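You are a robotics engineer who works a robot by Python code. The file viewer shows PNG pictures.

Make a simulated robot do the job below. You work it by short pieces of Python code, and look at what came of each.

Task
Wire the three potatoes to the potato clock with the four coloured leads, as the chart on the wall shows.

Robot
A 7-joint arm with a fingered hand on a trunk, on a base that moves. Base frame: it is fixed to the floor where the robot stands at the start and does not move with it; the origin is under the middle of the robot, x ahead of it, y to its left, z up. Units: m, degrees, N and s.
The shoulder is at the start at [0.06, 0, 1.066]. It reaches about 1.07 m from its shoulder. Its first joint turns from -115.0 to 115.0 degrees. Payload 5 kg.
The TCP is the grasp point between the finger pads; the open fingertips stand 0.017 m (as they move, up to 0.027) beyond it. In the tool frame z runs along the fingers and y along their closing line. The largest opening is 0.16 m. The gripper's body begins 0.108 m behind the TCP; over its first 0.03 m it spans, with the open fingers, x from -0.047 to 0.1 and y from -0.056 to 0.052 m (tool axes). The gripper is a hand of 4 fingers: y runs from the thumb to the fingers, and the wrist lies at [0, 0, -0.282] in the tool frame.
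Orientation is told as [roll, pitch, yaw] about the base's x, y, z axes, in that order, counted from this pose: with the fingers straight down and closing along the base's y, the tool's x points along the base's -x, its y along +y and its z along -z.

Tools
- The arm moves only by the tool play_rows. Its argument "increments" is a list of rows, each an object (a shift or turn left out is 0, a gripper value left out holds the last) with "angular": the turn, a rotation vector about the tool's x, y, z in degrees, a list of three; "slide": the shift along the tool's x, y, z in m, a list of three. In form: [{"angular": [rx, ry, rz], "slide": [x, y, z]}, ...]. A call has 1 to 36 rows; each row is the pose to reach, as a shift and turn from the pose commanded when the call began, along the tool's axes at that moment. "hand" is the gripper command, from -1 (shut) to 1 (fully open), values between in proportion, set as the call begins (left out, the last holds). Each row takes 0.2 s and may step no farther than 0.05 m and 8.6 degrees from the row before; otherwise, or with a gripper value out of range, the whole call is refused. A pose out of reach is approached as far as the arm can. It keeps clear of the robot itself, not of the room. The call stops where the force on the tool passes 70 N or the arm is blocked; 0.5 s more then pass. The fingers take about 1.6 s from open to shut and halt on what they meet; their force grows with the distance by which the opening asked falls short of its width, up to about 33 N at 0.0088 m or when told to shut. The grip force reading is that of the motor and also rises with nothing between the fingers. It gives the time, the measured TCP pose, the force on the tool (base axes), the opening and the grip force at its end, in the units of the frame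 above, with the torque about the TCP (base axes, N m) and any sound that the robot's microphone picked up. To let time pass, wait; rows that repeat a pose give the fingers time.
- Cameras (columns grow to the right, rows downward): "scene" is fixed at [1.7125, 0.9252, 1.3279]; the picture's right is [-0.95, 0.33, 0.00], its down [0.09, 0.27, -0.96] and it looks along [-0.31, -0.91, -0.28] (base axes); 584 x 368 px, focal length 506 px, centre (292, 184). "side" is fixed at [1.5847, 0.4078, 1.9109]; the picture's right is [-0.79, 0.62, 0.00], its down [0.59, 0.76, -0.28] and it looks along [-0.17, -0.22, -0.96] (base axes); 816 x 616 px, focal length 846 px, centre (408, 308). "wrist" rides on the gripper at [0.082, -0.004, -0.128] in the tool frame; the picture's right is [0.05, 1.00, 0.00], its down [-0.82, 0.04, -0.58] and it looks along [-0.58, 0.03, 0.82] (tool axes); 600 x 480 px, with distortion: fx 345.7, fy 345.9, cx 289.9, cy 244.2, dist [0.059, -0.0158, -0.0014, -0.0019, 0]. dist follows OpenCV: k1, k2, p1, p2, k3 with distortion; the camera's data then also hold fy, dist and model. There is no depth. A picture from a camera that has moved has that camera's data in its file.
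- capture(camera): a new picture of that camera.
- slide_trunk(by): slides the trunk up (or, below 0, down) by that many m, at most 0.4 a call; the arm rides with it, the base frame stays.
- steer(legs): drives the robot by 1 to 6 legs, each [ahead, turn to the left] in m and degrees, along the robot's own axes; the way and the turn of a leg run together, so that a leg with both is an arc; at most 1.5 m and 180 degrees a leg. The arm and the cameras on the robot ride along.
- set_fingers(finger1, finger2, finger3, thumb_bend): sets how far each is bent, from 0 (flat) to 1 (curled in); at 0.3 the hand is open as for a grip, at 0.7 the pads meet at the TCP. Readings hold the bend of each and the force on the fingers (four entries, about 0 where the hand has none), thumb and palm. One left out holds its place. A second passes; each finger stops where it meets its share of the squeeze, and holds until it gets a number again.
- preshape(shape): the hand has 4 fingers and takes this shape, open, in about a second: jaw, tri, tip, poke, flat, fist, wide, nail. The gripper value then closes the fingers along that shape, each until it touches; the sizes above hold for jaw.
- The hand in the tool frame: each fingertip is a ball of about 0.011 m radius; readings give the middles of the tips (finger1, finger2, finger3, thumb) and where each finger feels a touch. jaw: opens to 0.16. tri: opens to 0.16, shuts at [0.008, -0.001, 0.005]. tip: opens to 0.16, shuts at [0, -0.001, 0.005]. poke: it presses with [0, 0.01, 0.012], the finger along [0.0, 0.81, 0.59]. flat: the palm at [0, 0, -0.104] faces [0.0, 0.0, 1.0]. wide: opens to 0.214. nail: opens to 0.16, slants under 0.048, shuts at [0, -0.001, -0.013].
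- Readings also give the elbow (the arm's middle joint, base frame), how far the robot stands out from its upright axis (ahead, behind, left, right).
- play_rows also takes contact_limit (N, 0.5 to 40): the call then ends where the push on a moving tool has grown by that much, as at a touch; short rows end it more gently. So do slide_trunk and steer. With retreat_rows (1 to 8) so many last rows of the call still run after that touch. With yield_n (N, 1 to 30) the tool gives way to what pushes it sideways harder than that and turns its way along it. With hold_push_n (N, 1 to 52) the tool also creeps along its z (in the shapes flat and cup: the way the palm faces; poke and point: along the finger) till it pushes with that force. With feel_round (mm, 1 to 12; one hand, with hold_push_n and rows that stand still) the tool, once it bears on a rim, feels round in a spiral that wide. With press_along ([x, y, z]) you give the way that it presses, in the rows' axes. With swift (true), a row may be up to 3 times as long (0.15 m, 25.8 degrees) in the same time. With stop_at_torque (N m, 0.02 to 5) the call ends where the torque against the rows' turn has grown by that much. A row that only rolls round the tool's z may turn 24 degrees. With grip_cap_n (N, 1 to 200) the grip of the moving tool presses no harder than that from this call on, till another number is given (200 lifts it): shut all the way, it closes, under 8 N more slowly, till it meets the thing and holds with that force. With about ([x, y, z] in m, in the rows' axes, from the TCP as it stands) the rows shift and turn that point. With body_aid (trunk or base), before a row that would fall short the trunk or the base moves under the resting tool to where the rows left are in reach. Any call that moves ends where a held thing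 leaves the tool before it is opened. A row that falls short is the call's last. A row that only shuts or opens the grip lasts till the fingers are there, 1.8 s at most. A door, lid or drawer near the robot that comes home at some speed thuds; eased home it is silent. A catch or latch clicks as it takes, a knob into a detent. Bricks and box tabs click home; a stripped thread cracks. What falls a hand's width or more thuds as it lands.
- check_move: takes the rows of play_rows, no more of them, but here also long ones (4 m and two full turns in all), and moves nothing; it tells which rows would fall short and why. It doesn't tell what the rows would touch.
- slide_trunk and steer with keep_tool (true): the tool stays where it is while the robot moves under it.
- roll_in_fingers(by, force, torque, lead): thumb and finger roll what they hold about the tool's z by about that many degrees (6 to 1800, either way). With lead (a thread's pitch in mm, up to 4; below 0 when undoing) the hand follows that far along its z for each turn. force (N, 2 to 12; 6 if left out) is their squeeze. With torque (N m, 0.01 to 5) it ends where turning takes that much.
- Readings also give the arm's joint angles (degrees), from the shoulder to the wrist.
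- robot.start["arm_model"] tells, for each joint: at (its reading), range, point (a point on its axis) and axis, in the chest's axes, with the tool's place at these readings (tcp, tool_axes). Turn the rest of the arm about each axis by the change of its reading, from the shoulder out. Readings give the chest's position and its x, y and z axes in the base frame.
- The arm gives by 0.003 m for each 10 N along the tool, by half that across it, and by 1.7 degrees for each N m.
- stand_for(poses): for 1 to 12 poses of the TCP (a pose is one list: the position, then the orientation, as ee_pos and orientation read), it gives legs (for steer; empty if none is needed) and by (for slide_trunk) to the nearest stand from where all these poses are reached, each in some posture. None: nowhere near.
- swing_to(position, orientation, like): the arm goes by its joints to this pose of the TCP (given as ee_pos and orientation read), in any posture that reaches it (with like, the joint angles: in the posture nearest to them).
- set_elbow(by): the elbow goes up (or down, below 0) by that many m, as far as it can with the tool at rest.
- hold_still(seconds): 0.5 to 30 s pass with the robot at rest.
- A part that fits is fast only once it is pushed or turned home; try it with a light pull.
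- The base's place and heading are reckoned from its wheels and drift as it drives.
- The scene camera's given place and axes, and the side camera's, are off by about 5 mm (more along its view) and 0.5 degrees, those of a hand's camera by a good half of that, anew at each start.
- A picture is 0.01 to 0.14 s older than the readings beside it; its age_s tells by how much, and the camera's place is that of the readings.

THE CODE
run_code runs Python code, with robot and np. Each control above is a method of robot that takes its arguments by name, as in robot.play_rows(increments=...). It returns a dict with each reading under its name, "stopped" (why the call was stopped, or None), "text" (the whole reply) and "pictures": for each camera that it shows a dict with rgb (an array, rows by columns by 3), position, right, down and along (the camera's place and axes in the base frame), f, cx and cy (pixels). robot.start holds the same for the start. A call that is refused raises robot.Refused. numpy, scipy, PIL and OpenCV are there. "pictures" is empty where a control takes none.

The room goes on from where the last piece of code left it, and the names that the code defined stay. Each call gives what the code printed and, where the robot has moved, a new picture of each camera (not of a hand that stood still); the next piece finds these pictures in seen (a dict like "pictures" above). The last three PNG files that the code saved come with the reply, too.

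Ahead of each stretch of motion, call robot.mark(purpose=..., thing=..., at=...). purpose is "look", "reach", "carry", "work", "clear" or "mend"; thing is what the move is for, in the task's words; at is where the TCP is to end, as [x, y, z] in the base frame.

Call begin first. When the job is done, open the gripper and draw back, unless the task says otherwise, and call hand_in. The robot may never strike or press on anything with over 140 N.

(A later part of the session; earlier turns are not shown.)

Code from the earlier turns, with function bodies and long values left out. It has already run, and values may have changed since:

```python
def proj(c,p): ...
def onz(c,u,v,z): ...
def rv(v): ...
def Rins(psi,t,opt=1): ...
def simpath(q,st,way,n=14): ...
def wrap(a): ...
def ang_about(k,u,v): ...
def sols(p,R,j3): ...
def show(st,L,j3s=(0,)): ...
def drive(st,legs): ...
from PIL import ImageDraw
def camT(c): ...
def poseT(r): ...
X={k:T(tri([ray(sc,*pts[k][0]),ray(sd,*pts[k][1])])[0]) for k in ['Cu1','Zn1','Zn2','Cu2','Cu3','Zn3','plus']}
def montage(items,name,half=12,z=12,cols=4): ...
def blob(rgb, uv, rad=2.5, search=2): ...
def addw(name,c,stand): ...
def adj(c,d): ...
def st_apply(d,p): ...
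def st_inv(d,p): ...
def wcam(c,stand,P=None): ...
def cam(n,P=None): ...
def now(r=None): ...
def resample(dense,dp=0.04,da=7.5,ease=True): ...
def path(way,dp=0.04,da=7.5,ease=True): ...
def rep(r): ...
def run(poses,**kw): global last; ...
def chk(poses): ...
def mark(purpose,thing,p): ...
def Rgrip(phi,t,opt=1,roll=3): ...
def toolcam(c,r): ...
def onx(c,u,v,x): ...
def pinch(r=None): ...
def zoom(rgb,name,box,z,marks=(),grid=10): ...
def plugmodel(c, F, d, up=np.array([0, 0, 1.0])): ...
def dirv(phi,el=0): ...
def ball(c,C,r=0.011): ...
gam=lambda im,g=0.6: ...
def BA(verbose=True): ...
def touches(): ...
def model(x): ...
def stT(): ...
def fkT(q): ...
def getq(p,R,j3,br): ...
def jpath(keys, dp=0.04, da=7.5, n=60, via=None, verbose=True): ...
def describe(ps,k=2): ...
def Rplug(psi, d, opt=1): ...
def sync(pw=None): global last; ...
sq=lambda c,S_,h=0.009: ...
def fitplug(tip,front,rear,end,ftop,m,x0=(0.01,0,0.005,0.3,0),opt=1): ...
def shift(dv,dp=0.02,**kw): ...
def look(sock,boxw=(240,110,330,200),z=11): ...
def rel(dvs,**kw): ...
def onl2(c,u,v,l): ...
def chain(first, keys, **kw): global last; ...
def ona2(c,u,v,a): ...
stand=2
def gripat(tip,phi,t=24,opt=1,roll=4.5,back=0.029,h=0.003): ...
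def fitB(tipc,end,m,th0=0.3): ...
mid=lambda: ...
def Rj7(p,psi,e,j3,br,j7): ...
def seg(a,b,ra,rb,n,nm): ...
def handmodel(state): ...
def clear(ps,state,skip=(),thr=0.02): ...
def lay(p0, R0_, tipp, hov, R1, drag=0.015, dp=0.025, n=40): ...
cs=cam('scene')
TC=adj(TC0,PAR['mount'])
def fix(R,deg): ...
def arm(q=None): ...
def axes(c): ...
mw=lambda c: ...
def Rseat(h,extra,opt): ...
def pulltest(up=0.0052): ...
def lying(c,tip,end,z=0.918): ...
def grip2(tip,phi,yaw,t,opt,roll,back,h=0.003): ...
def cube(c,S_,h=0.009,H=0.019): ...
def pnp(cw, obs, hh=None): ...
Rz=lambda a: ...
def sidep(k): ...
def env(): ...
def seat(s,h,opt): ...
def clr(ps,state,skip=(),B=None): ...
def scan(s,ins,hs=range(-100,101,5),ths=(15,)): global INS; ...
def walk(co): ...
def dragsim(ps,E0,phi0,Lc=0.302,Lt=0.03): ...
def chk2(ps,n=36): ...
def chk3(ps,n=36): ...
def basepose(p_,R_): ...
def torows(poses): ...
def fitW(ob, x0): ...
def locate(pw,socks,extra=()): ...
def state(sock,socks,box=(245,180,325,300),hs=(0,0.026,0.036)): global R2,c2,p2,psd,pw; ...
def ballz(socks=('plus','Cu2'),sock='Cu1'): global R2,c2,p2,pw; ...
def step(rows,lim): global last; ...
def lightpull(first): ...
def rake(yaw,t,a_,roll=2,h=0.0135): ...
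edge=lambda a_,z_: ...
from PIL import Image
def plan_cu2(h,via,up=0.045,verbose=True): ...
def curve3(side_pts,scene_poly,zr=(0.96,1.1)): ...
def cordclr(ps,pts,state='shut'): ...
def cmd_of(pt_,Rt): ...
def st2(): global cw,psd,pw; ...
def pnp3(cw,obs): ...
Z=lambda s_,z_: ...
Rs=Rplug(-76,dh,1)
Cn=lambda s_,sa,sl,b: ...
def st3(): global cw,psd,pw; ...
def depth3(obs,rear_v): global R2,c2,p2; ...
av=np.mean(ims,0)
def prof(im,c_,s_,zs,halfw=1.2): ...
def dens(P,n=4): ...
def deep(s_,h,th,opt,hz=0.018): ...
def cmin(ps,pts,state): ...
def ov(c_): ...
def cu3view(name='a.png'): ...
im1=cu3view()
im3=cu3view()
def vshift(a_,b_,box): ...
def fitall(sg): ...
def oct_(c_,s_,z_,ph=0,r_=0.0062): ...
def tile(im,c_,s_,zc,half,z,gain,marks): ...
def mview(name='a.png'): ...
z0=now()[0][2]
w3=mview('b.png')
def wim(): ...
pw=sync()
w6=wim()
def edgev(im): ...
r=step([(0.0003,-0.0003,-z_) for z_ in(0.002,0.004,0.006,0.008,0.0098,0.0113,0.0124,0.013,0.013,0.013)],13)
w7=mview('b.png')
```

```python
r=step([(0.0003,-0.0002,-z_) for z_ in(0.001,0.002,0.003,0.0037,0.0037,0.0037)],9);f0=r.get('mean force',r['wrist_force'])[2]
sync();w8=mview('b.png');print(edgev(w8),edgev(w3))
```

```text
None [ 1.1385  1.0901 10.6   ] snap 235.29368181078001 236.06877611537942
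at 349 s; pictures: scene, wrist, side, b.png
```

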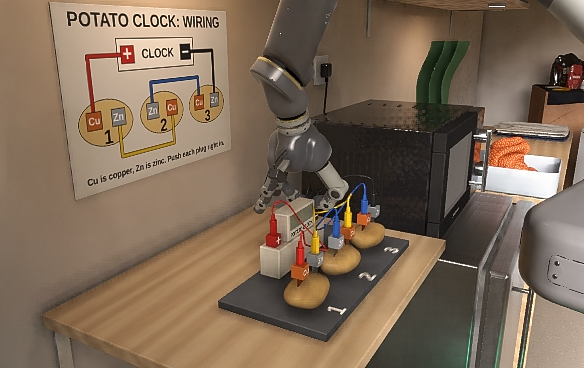

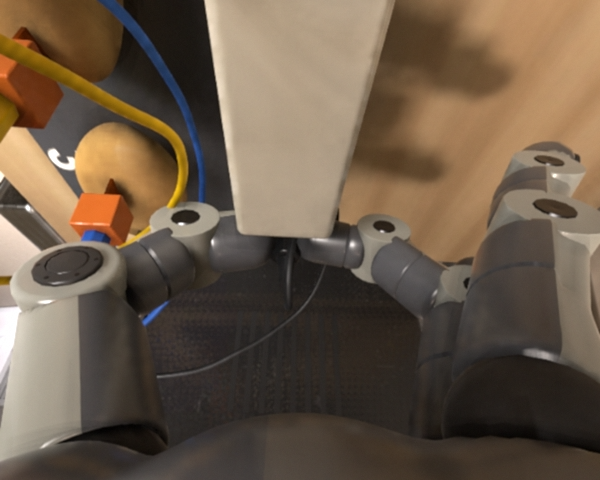

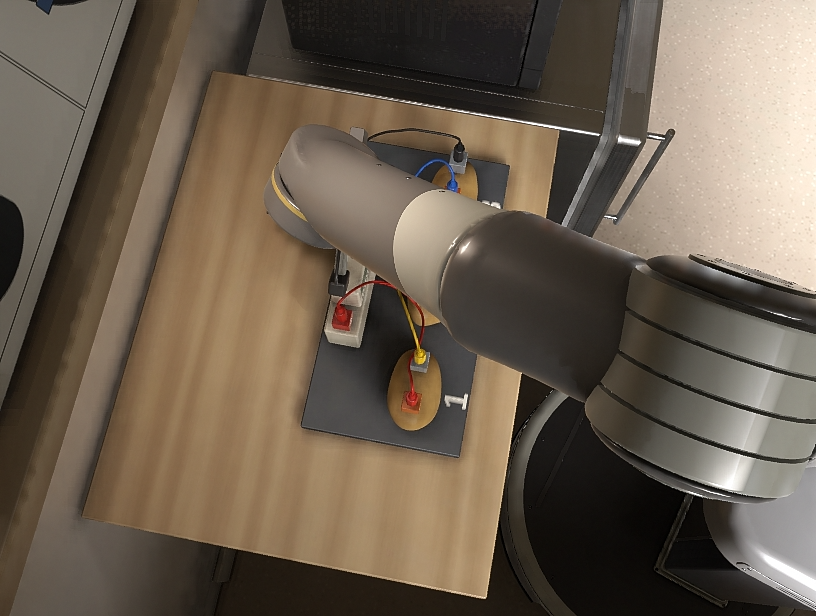

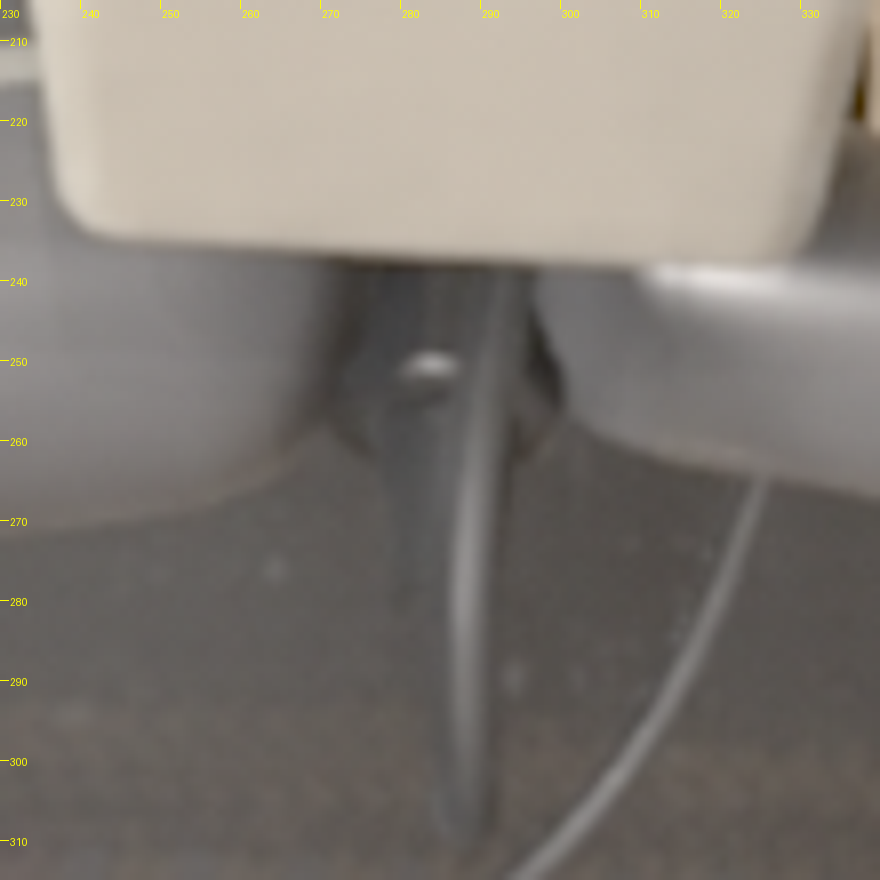

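```python
r=step([(0,0,0.0035),(0,0,0.0066),(0,0,0.0066),(0,0,0.0066)],30);f_=r['mean force'][2];print(round(edgev(wim()),2))
n_=0
while f_>-2.0 and n_<4:
    r=step([(0,0,0.0007)]*3,30);f_=r['mean force'][2];e_=edgev(wim());print(round(e_,2));n_+=1
    if e_<229:break
sync();w9=mview('b.png')
```

```text
None [ 0.9129  0.8623 -3.5   ] None 233.99
at 350 s; pictures: scene, wrist, side, b.png
```

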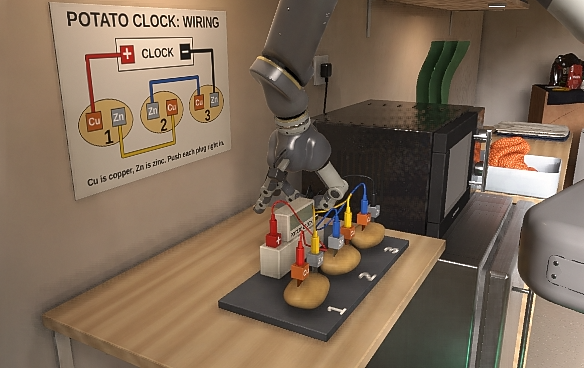

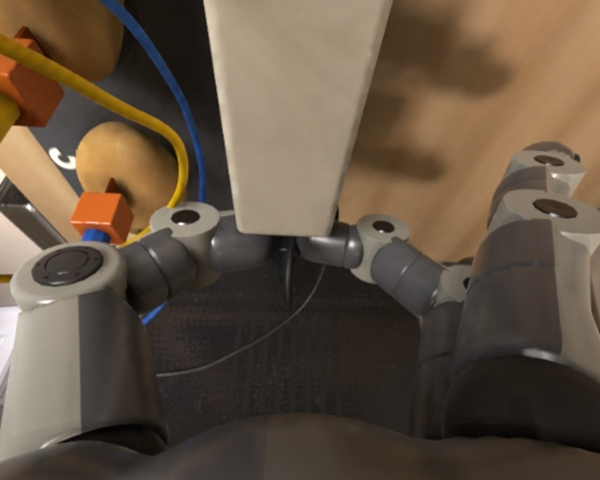

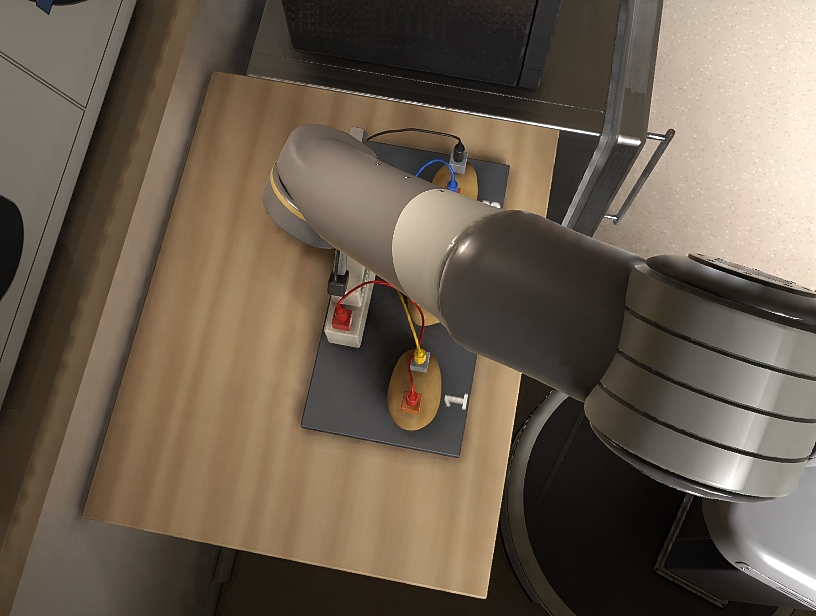

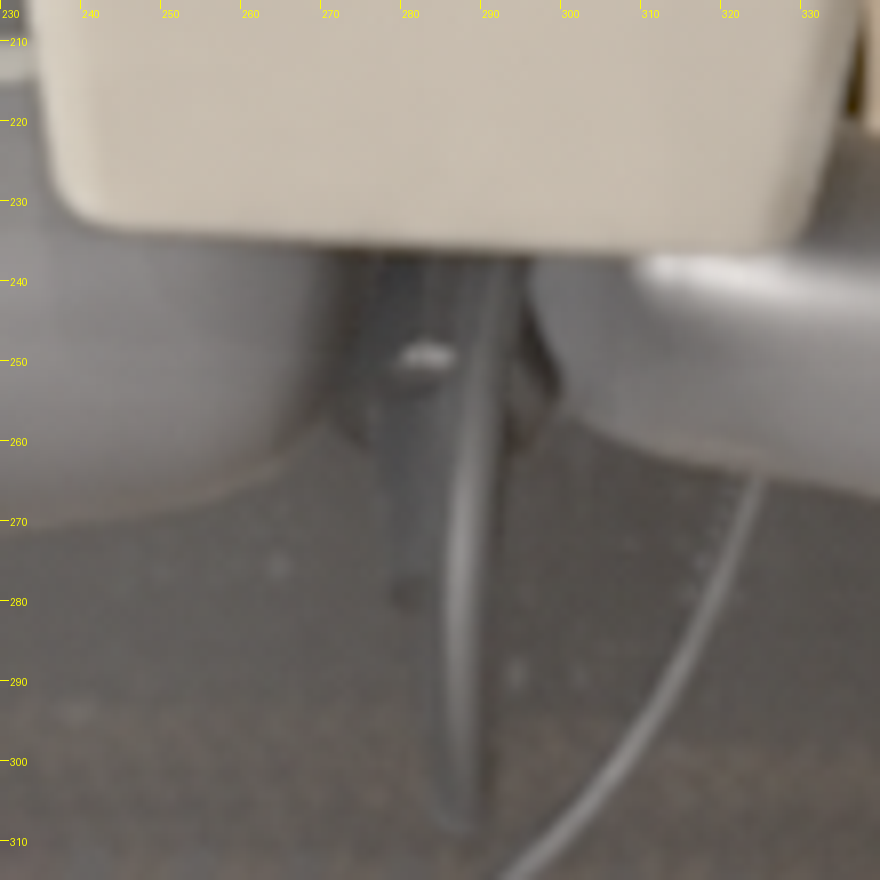

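```python
p,R=now();mark('clear','black lead',p+[0,0,0.085])
r=rel([(0,0,-0.0012)]*3,hand=-0.72);sync();wA=mview('c.png');print(edgev(wA))
if r['gripper_width']>0.017:
    p,R=now();ps=path([(p+[0,0,0.04],R),(p+[0,0,0.085],R)],dp=0.025)
    run(ps)
pw=sync();cw=wcam(camT(pw),stand);avw=np.mean([robot.capture(camera='wrist')['pictures']['wrist']['rgb'].astype(float) for _ in range(8)],0)
zoom(gam(avw,0.6),'a.png',(95,70,215,215),7,[],10)
zoom(gam(avw,0.45),'b.png',(255,85,325,170),11,[],5)
```

```text
stop None | p [ 0.1617 -0.082   1.0048] | F [-0.4423  0.2537 -0.8   ] | w 0.0231 g 0.0 | ff [0.0, 0.0, 0.1, 0.0, 0.0, 0.0] | q [-42.9, 45.0, -42.2, 105.7, 0.1, 41.5, -26.3]
   tips [[0.0299, 0.1251, -0.0157], [0.0003, 0.0221, -0.0119], [-0.0297, 0.1227, -0.0132], [0.0001, -0.0239, -0.0141]] {'mean force': [0.26, 0.22, -0.49], "joints allow a turn about the tool's z of": [260.0, -180.0], 'stops so far': '2, the hardest at 73 N'}
236.25289735099338
stop None | p [ 0.1614 -0.0809  1.0904] | F [-0.7801 -1.0447  0.    ] | w 0.0231 g 0.1 | ff [0.1, 0.1, 0.1, 0.0, 0.1, 0.0] | q [-47.1, 37.1, -48.0, 104.4, -6.6, 51.9, -29.7]
   tips [[0.0299, 0.1251, -0.0157], [0.0003, 0.0221, -0.0119], [-0.0297, 0.1227, -0.0132], [0.0001, -0.0239, -0.0141]] {"joints allow a turn about the tool's z of": [270.0, -170.0], 'stops so far': '2, the hardest at 73 N'}
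at 353 s; pictures: scene, wrist, side, c.png, a.png, b.png
```

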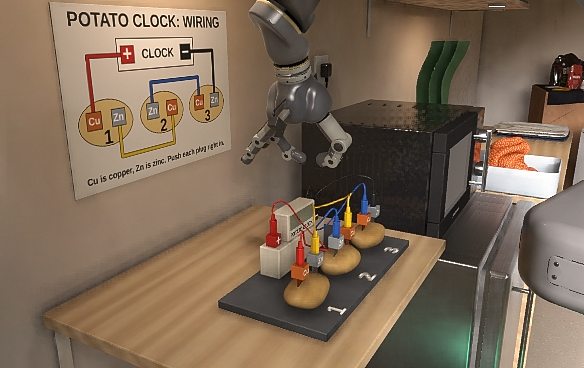

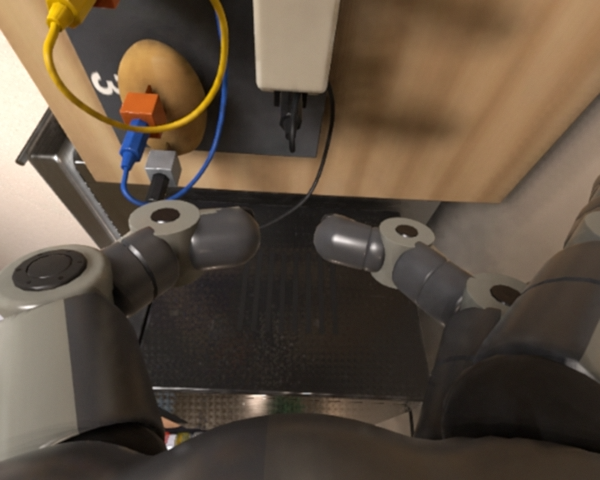

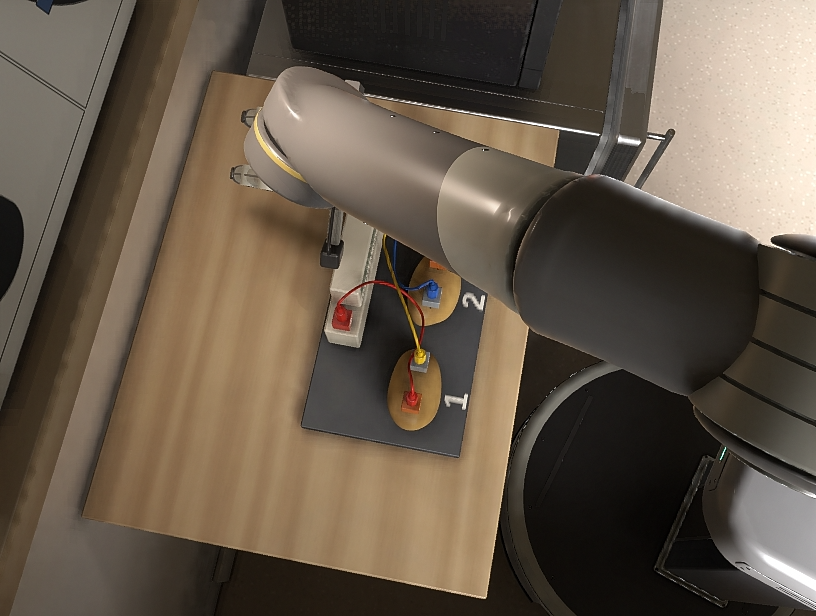

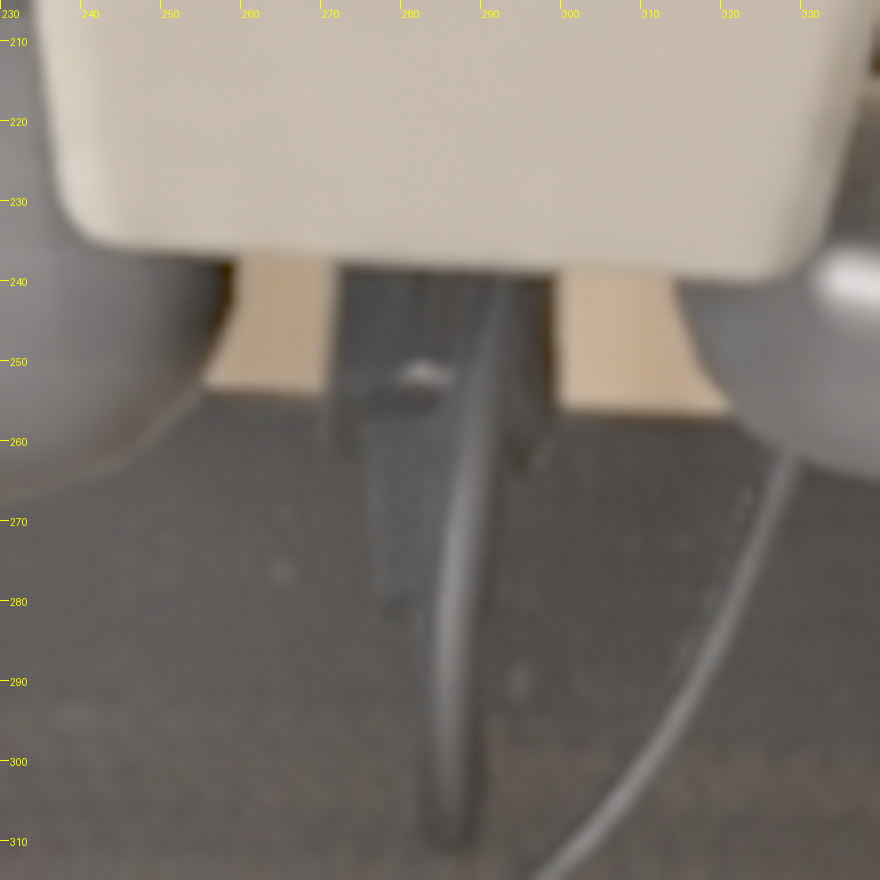

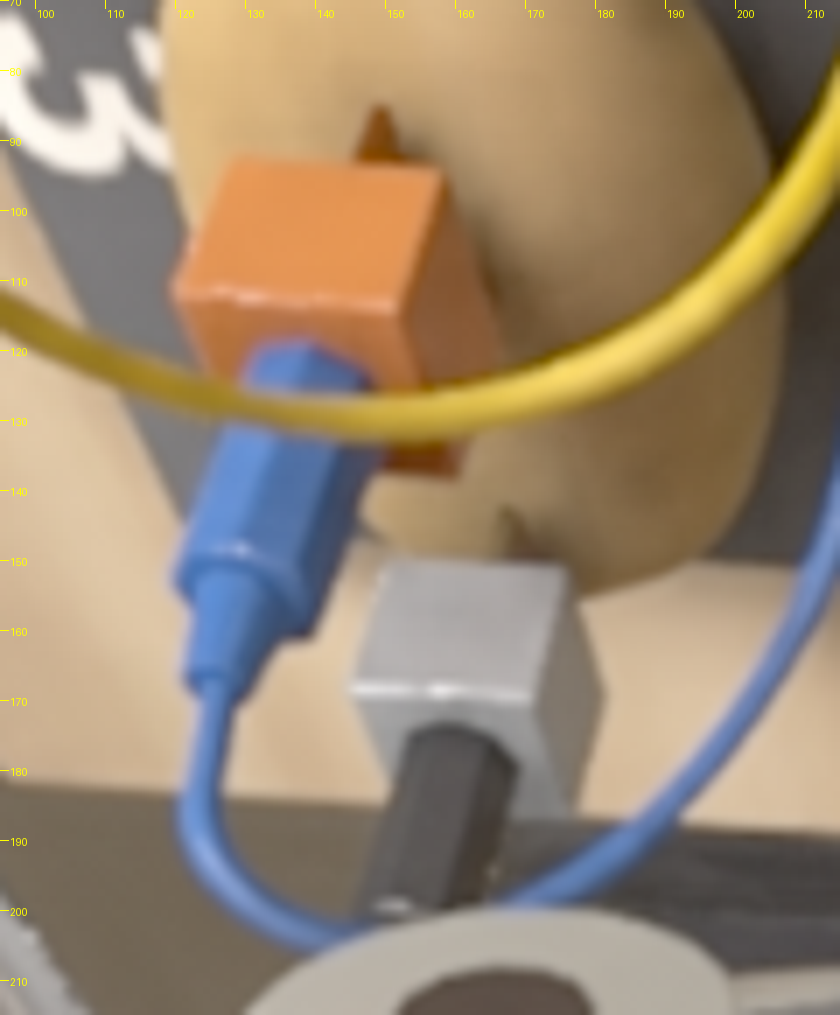

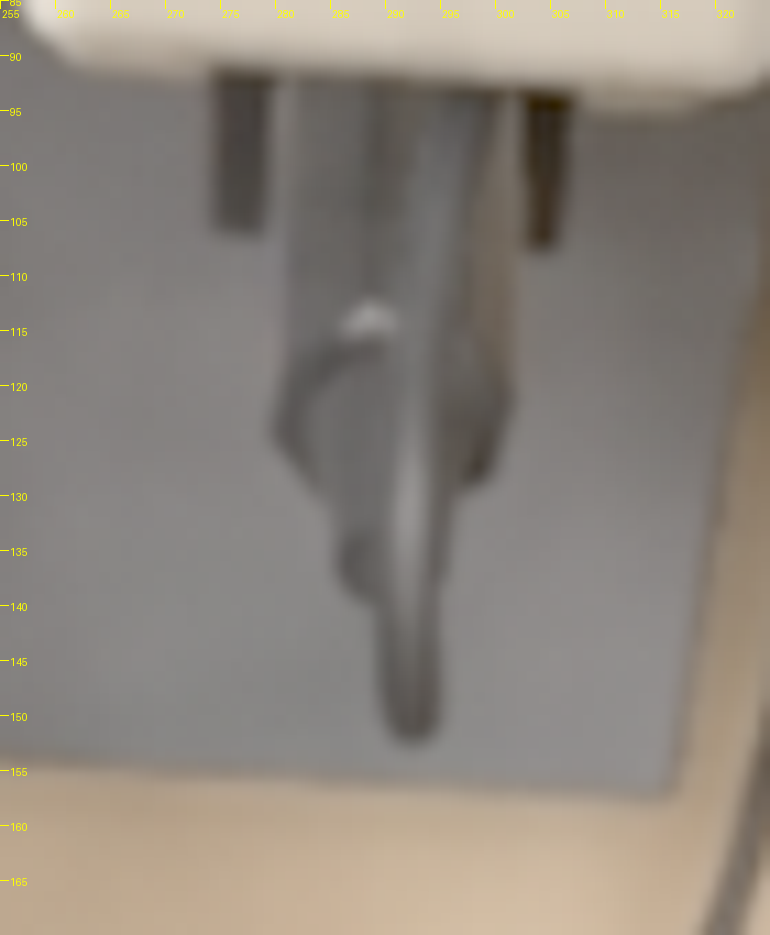

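```python
c2,p2,R2=pnp(cw,[('Cu3',-1,1,0,119.5,111.3),('Cu3',1,1,0,151.8,113.8),('Cu3',-1,1,1,128.7,92.3),('Cu3',1,1,1,158.5,94),('Cu3',1,-1,0,160.3,138.2),('Zn3',-1,1,0,144.8,168.3),('Zn3',1,1,0,171.2,169.5),('Zn3',-1,1,1,150.3,150),('Zn3',1,1,1,176,151),('Zn3',1,-1,0,177.3,187),('minus',-1,-1,0,274.3,106.3),('minus',1,-1,0,305.7,108)])
def gapof(c_,s_,uv,z0_,r_=0.0059):
    gs=np.arange(-0.003,0.0041,0.0001);v=(c_['position']-X[s_])*[1,1,0];v/=np.linalg.norm(v)
    e=[abs((onz(c_,*uv,X[s_][2]+z0_+g)-X[s_])@v-r_) for g in gs];return round(gs[np.argmin(e)]*1000,1)
print('foot: Cu3',gapof(c2,'Cu3',(138.5,118.4),0),'Zn3',gapof(c2,'Zn3',(160,173.2),0),'| rear: Cu3',gapof(c2,'Cu3',(129.3,148.4),0.026),'Zn3',gapof(c2,'Zn3',(151.5,199.3),0.026),'minus',gapof(c2,'minus',(288.7,114),0.026))
# the level view taken 5 mm above Zn1, rebuilt from its pose
Rr=Rs;pp=np.array([0.0692,0.0912,1.0368]);co=dict(TC);co['position']=pp+Rr@TC['position']
for k in('right','down','along'):co[k]=Rr@TC[k]
c3,_,_=pnp(co,[('Cu1',-1,1,0,299.7,182.3),('Cu1',1,1,0,370.3,179.5),('Cu1',-1,-1,0,282,162),('Cu1',-1,1,1,303.5,98.5),('Cu1',1,1,1,381.5,100),('Cu1',-1,-1,1,284,92.5),
('Zn1',-1,1,0,264.5,144.2),('Zn1',-1,-1,0,255.8,134.3),('Zn1',-1,1,1,265,85.5),('Zn1',-1,-1,1,256,82.5),('plus',-1,-1,0,416,125),('plus',-1,1,0,438,131),('plus',1,1,0,469,130.3)])
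print('Cu1',gapof(c3,'Cu1',(316,262),0.026),'plus',gapof(c3,'plus',(431,178),0.026),gapof(c3,'plus',(425.8,193.7),0.036,0.0025),'Zn2',gapof(c3,'Zn2',(254,159),0.026),gapof(c3,'Zn2',(253.7,175.3),0.036,0.0025),'Zn2 cube edge',proj(c3,Cn('Zn2',0,1,0)))
```

```text
shift mm [0.5812 1.4088 1.6906] turn [-0.05   -0.033  -0.1656] cube [ 9.549 19.443] res [ 0.5  0.1  0.   0.  -0.4 -0.4  0.1  0.3  0.   0.2 -0.3 -0.2 -0.2  0.3
  0.4 -0.4  0.1  0.3 -0.3  0.1 -0.  -0.2  0.1  0. ]
foot: Cu3 1.3 Zn3 0.9 | rear: Cu3 1.3 Zn3 0.2 minus 0.7
shift mm [-0.898   2.3661  0.892 ] turn [ 0.1143  0.0872 -0.097 ] cube [ 9.7053 19.2739] res [-0.4 -0.4 -0.8  0.1 -0.1  0.9  0.6 -0.1  0.5  0.2  0.2 -0.5 -0.  -0.4
  0.2  0.2 -0.1  0.3 -0.3  0.3 -0.2 -0.1 -0.8 -0.4  1.  -0. ]
Cu1 0.4 plus 0.1 0.4 Zn2 -1.3 -0.2 Zn2 cube edge [256.497  116.4632]
at 353 s; pictures: none, as the robot has not moved
```

```python
im5=np.mean([robot.capture(camera='scene')['pictures']['scene']['rgb'].astype(float) for _ in range(12)],0)
box=(362,210,367,218)
print('now vs pressed',vshift(im1,im5,box),'vs released',vshift(im3,im5,box),'vs proud',vshift(av,im5,box),' proud vs pressed',vshift(im1,av,box))
print('top part now vs proud',vshift(av,im5,(360,192,369,205)))
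M=Image.new('RGB',(4*300,40*25))
for i,im_ in enumerate((av,im1,im3,im5)):M.paste(Image.fromarray(gam(im_,0.7).astype('uint8')).crop((358,188,370,228)).resize((300,1000),Image.BICUBIC),(i*300,0))
d=ImageDraw.Draw(M)
for v_ in(201.5,214):d.line([0,(v_-188)*25,1200,(v_-188)*25],fill=(0,255,0))
M.save('a.png')
```

```text
now vs pressed -0.24999999999999845 vs released -0.09999999999999831 vs proud 0.5000000000000022  proud vs pressed -0.7999999999999989
top part now vs proud 1.150000000000003
at 353 s; pictures: a.png
```

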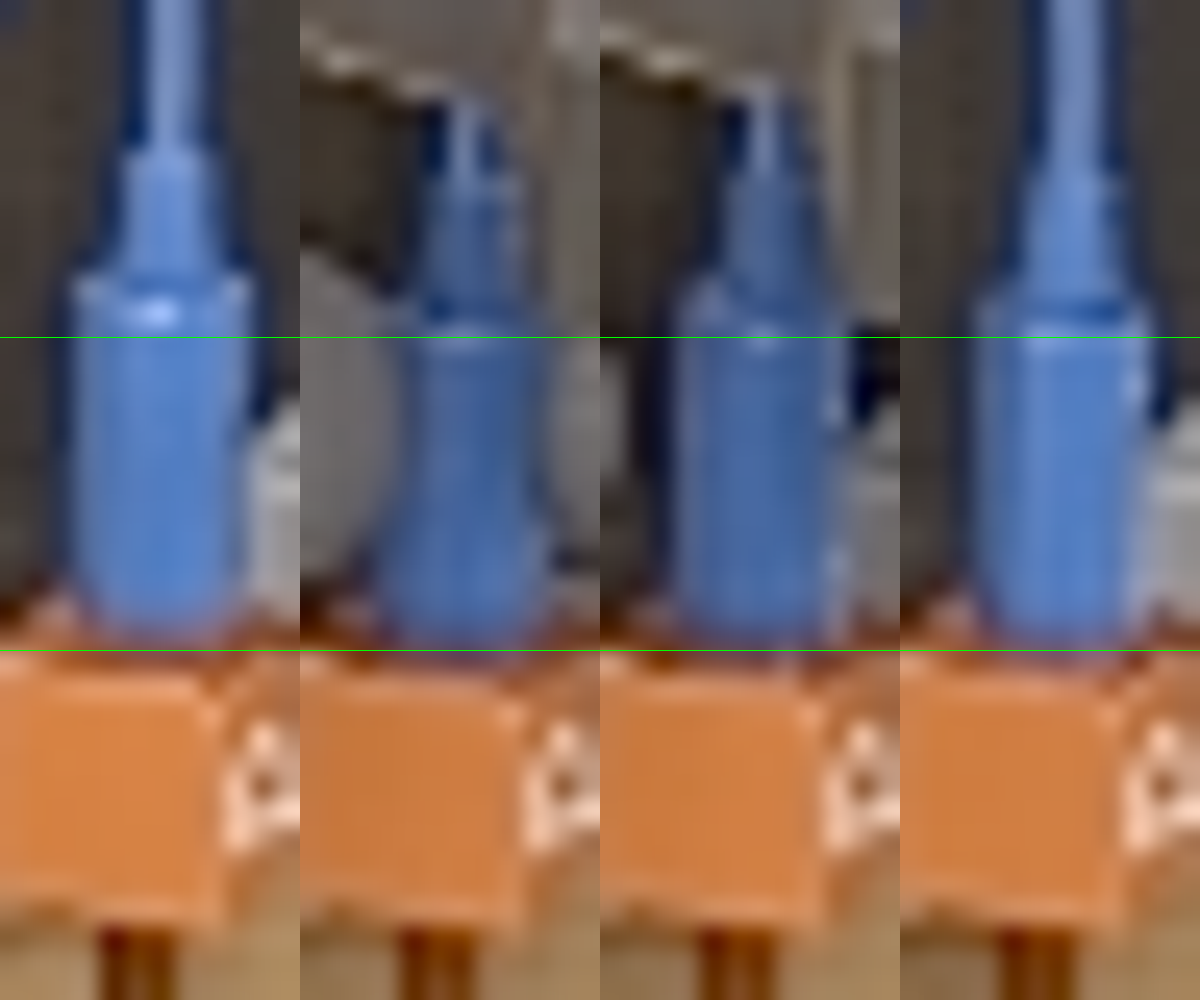

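```python
p,R=now();Re=Rins(-80,52,1);end=np.array([0.05,0.02,1.23])
ps=path([(p+[-0.015,0.012,0.05],R),(end,Re)],dp=0.035)
clear(ps,'open',thr=0.08)
if chk2(ps):
    mark('clear','black lead',end);run(ps,hand=1)
im6=np.mean([robot.capture(camera='scene')['pictures']['scene']['rgb'].astype(float) for _ in range(8)],0)
zoom(gam(im6,0.7),'a.png',(255,165,395,295),8,[],10)
print({s_:round(float(vshift(av,im6,(int(u)-4,int(v)-5,int(u)+5,int(v)+6))),2) for s_ in('plus','Cu1','Zn1','Cu2','Zn2','Cu3') for u,v in[proj(cs,Z(s_,0.026))]})
```

```text
clearance mm: {'minusplug': '63 f2@0', 'display': '71 f2@0', 'shelf': '73 wrist@3', 'Cu3plug': '79 thumb@0'}
9 every row is in reach
stop None | p [0.0515 0.0198 1.2295] | F [-0.3663 -0.8751  0.5   ] | w 0.1588 g 0.0 | ff [0.0, 0.0, 0.0, 0.0, 0.0, 0.1] | q [-101.8, 8.4, -73.9, 122.8, -54.7, 70.9, 0.4]
   tips [[0.0299, 0.1251, -0.0157], [-0.0002, 0.0913, 0.0062], [-0.0297, 0.1227, -0.0132], [0.0004, -0.0924, 0.004]] {"joints allow a turn about the tool's z of": [280.0, -170.0], 'stops so far': '2, the hardest at 73 N'}
{'plus': 0.05, 'Cu1': 0.25, 'Zn1': -0.05, 'Cu2': -0.05, 'Zn2': -0.65, 'Cu3': 1.1}
at 355 s; pictures: scene, wrist, side, a.png
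```

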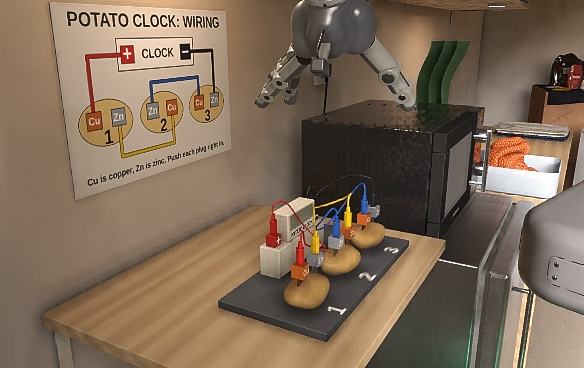

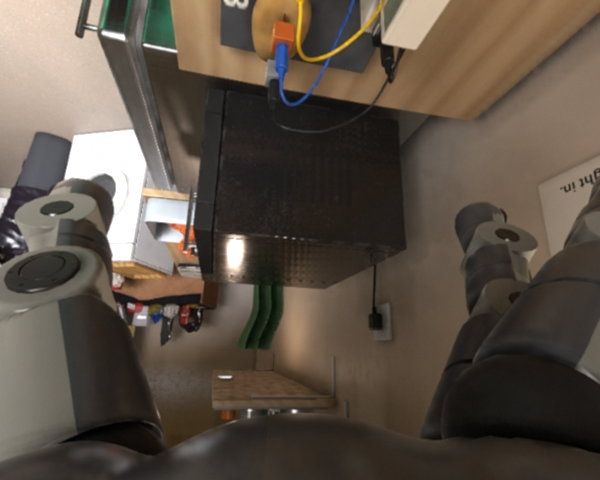

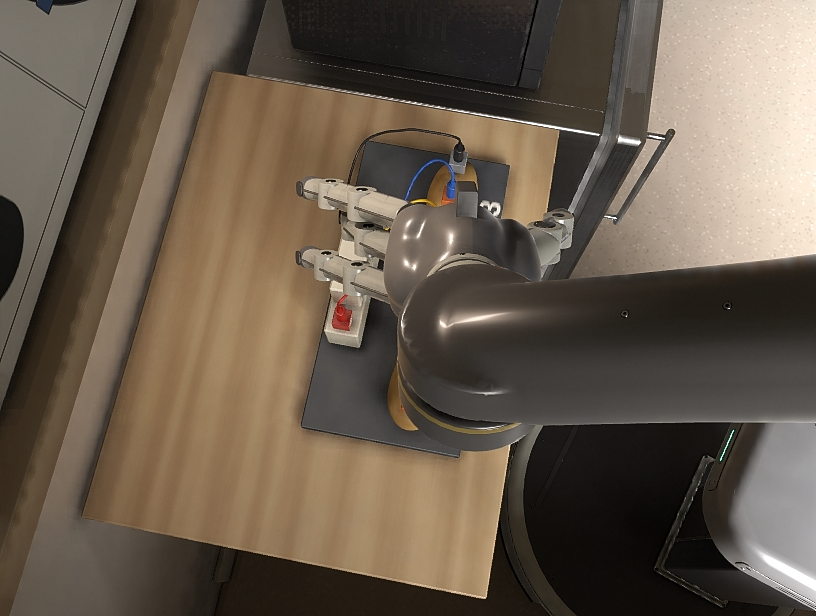

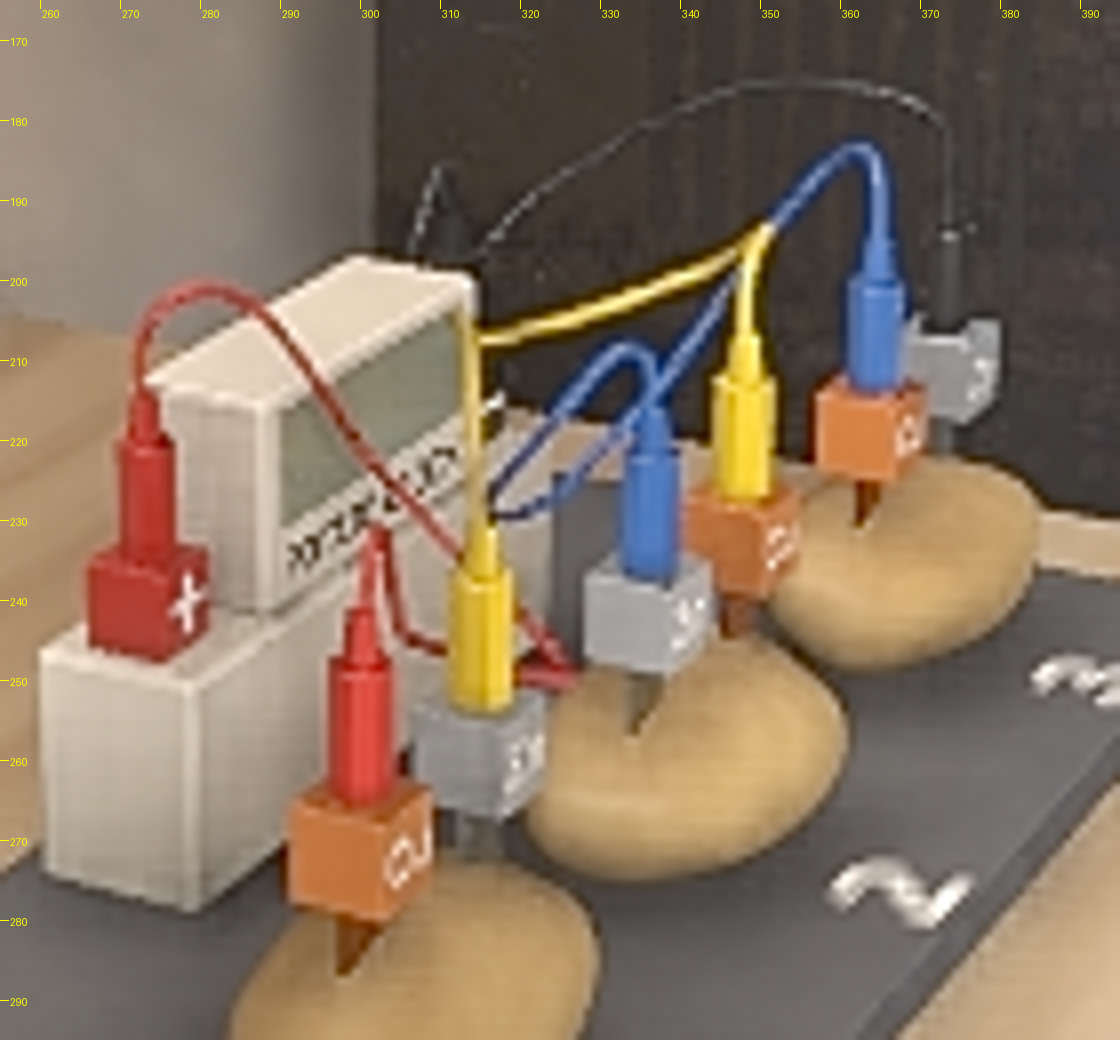

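```python
for box in [(333,232,339,241),(332,230,340,242),(333,226,339,240)]:
    try:
        print(box, vshift(av,im6,box))
    except Exception as e:
        print(box,'err',e)
from PIL import Image
import cv2
def avg(cam,n=8):
    return np.mean([robot.capture(camera=cam)['pictures'][cam]['rgb'].astype(float) for _ in range(n)],axis=0)
sc=avg('scene'); sd=avg('side')
def g(a): return (255*(np.clip(a,0,255)/255)**0.7).astype(np.uint8)
c1=cv2.resize(g(sc[190:290,240:440]),None,fx=6,fy=6,interpolation=cv2.INTER_CUBIC)
c2=cv2.resize(g(np.asarray(im6,dtype=float)[190:290,240:440]),None,fx=6,fy=6,interpolation=cv2.INTER_CUBIC)
Image.fromarray(np.vstack([c1,c2])).save('fin_scene_cmp.png')
Image.fromarray(cv2.resize(g(sd),None,fx=1.6,fy=1.6,interpolation=cv2.INTER_CUBIC)).save('fin_side.png')
Image.fromarray(cv2.resize(g(sc),None,fx=2.2,fy=2.2,interpolation=cv2.INTER_CUBIC)).save('fin_scene.png')
```

```text
(333, 232, 339, 241) 0.10000000000000187
(332, 230, 340, 242) 0.10000000000000187
(333, 226, 339, 240) 0.10000000000000187
at 355 s; pictures: fin_scene_cmp.png, fin_side.png, fin_scene.png
```

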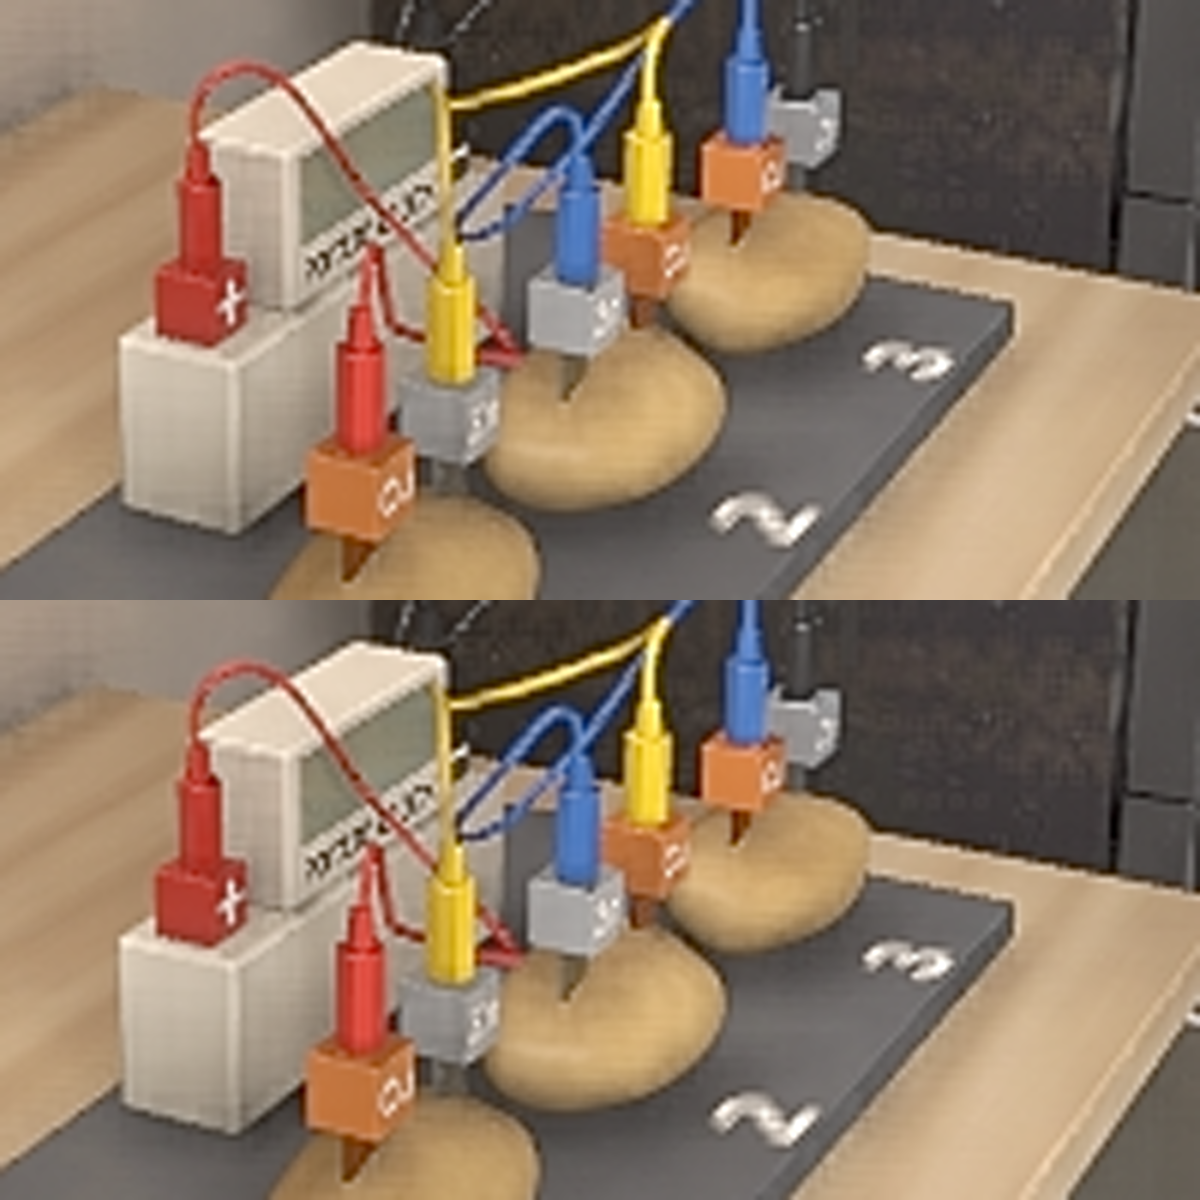

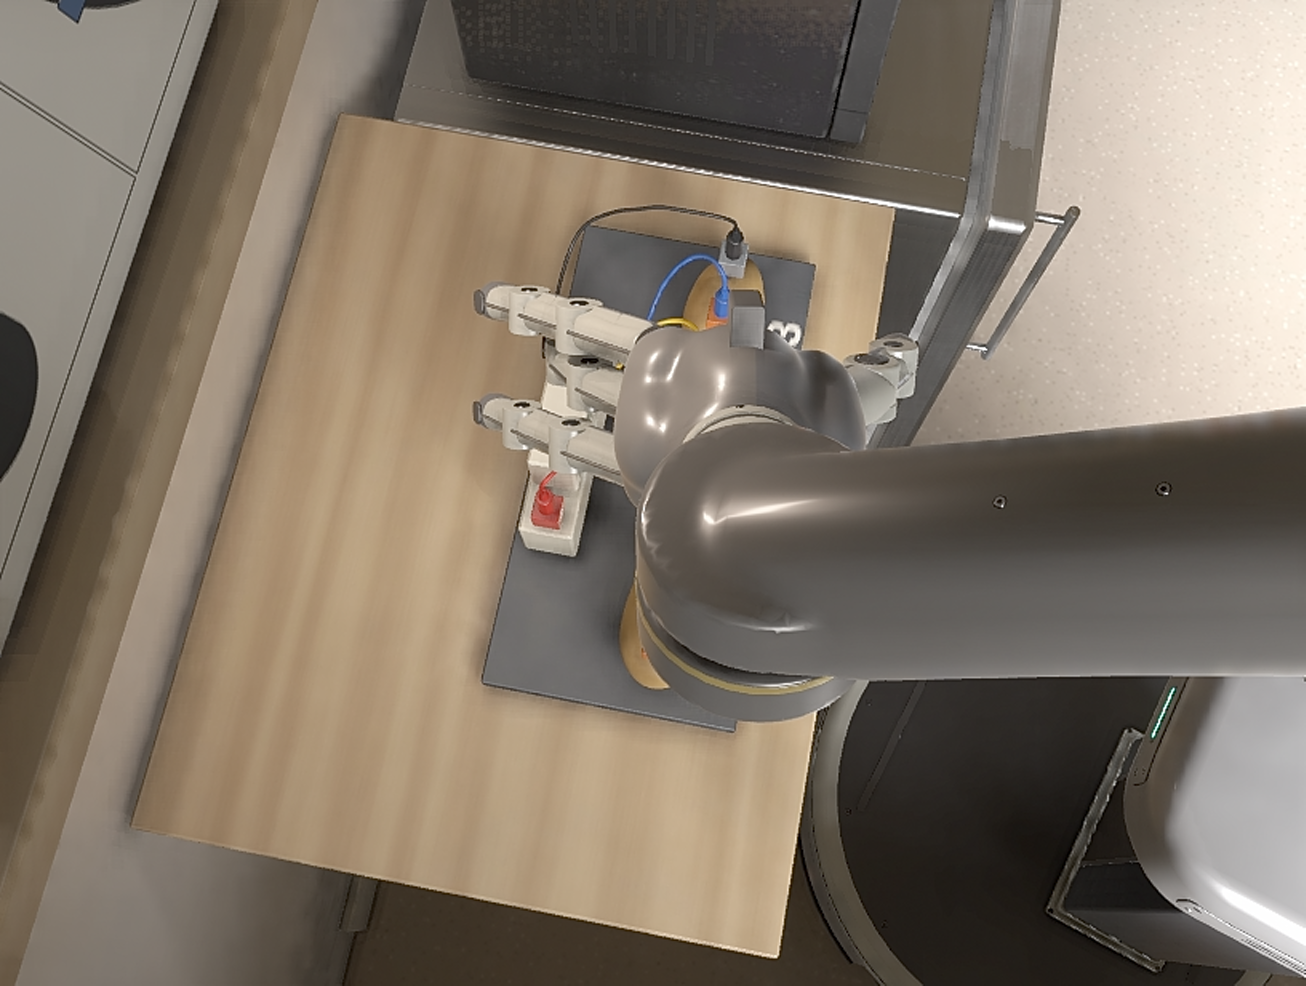

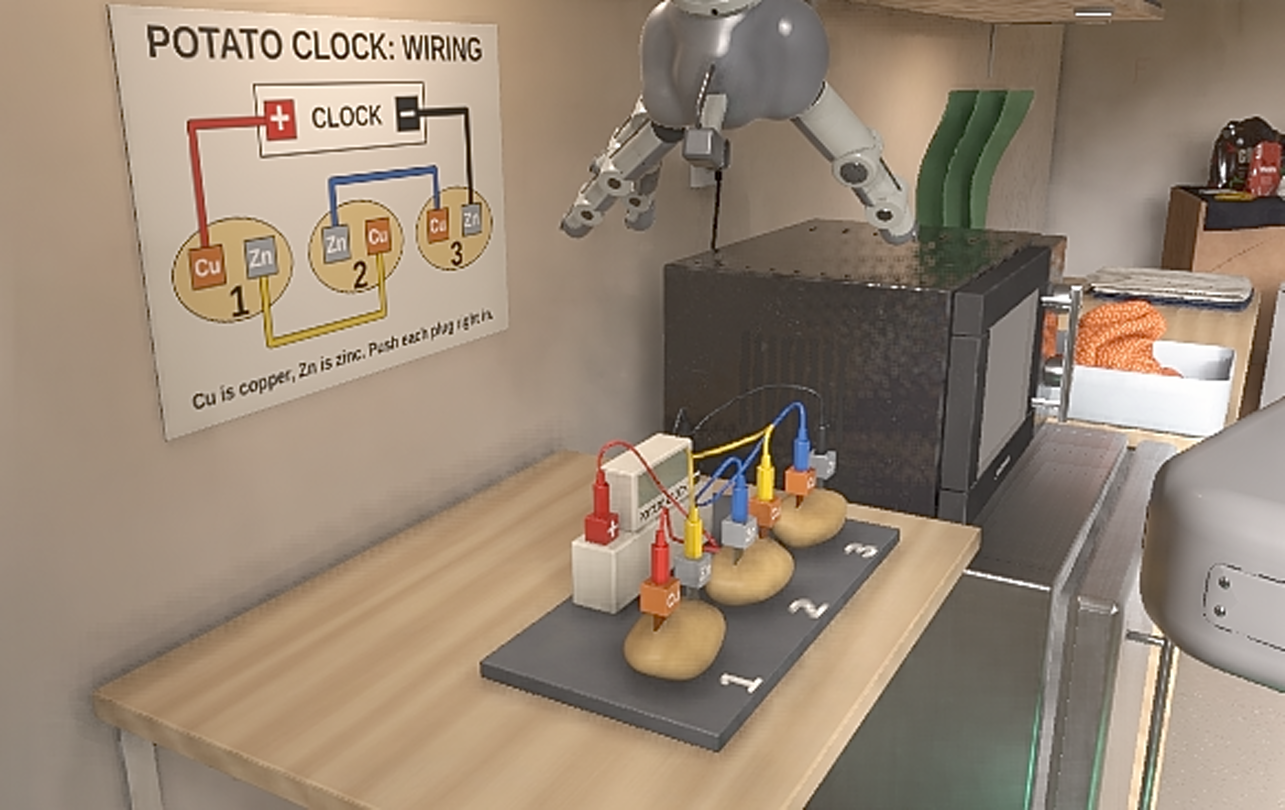

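Request:
hand_in()

```text
Handed in.
```

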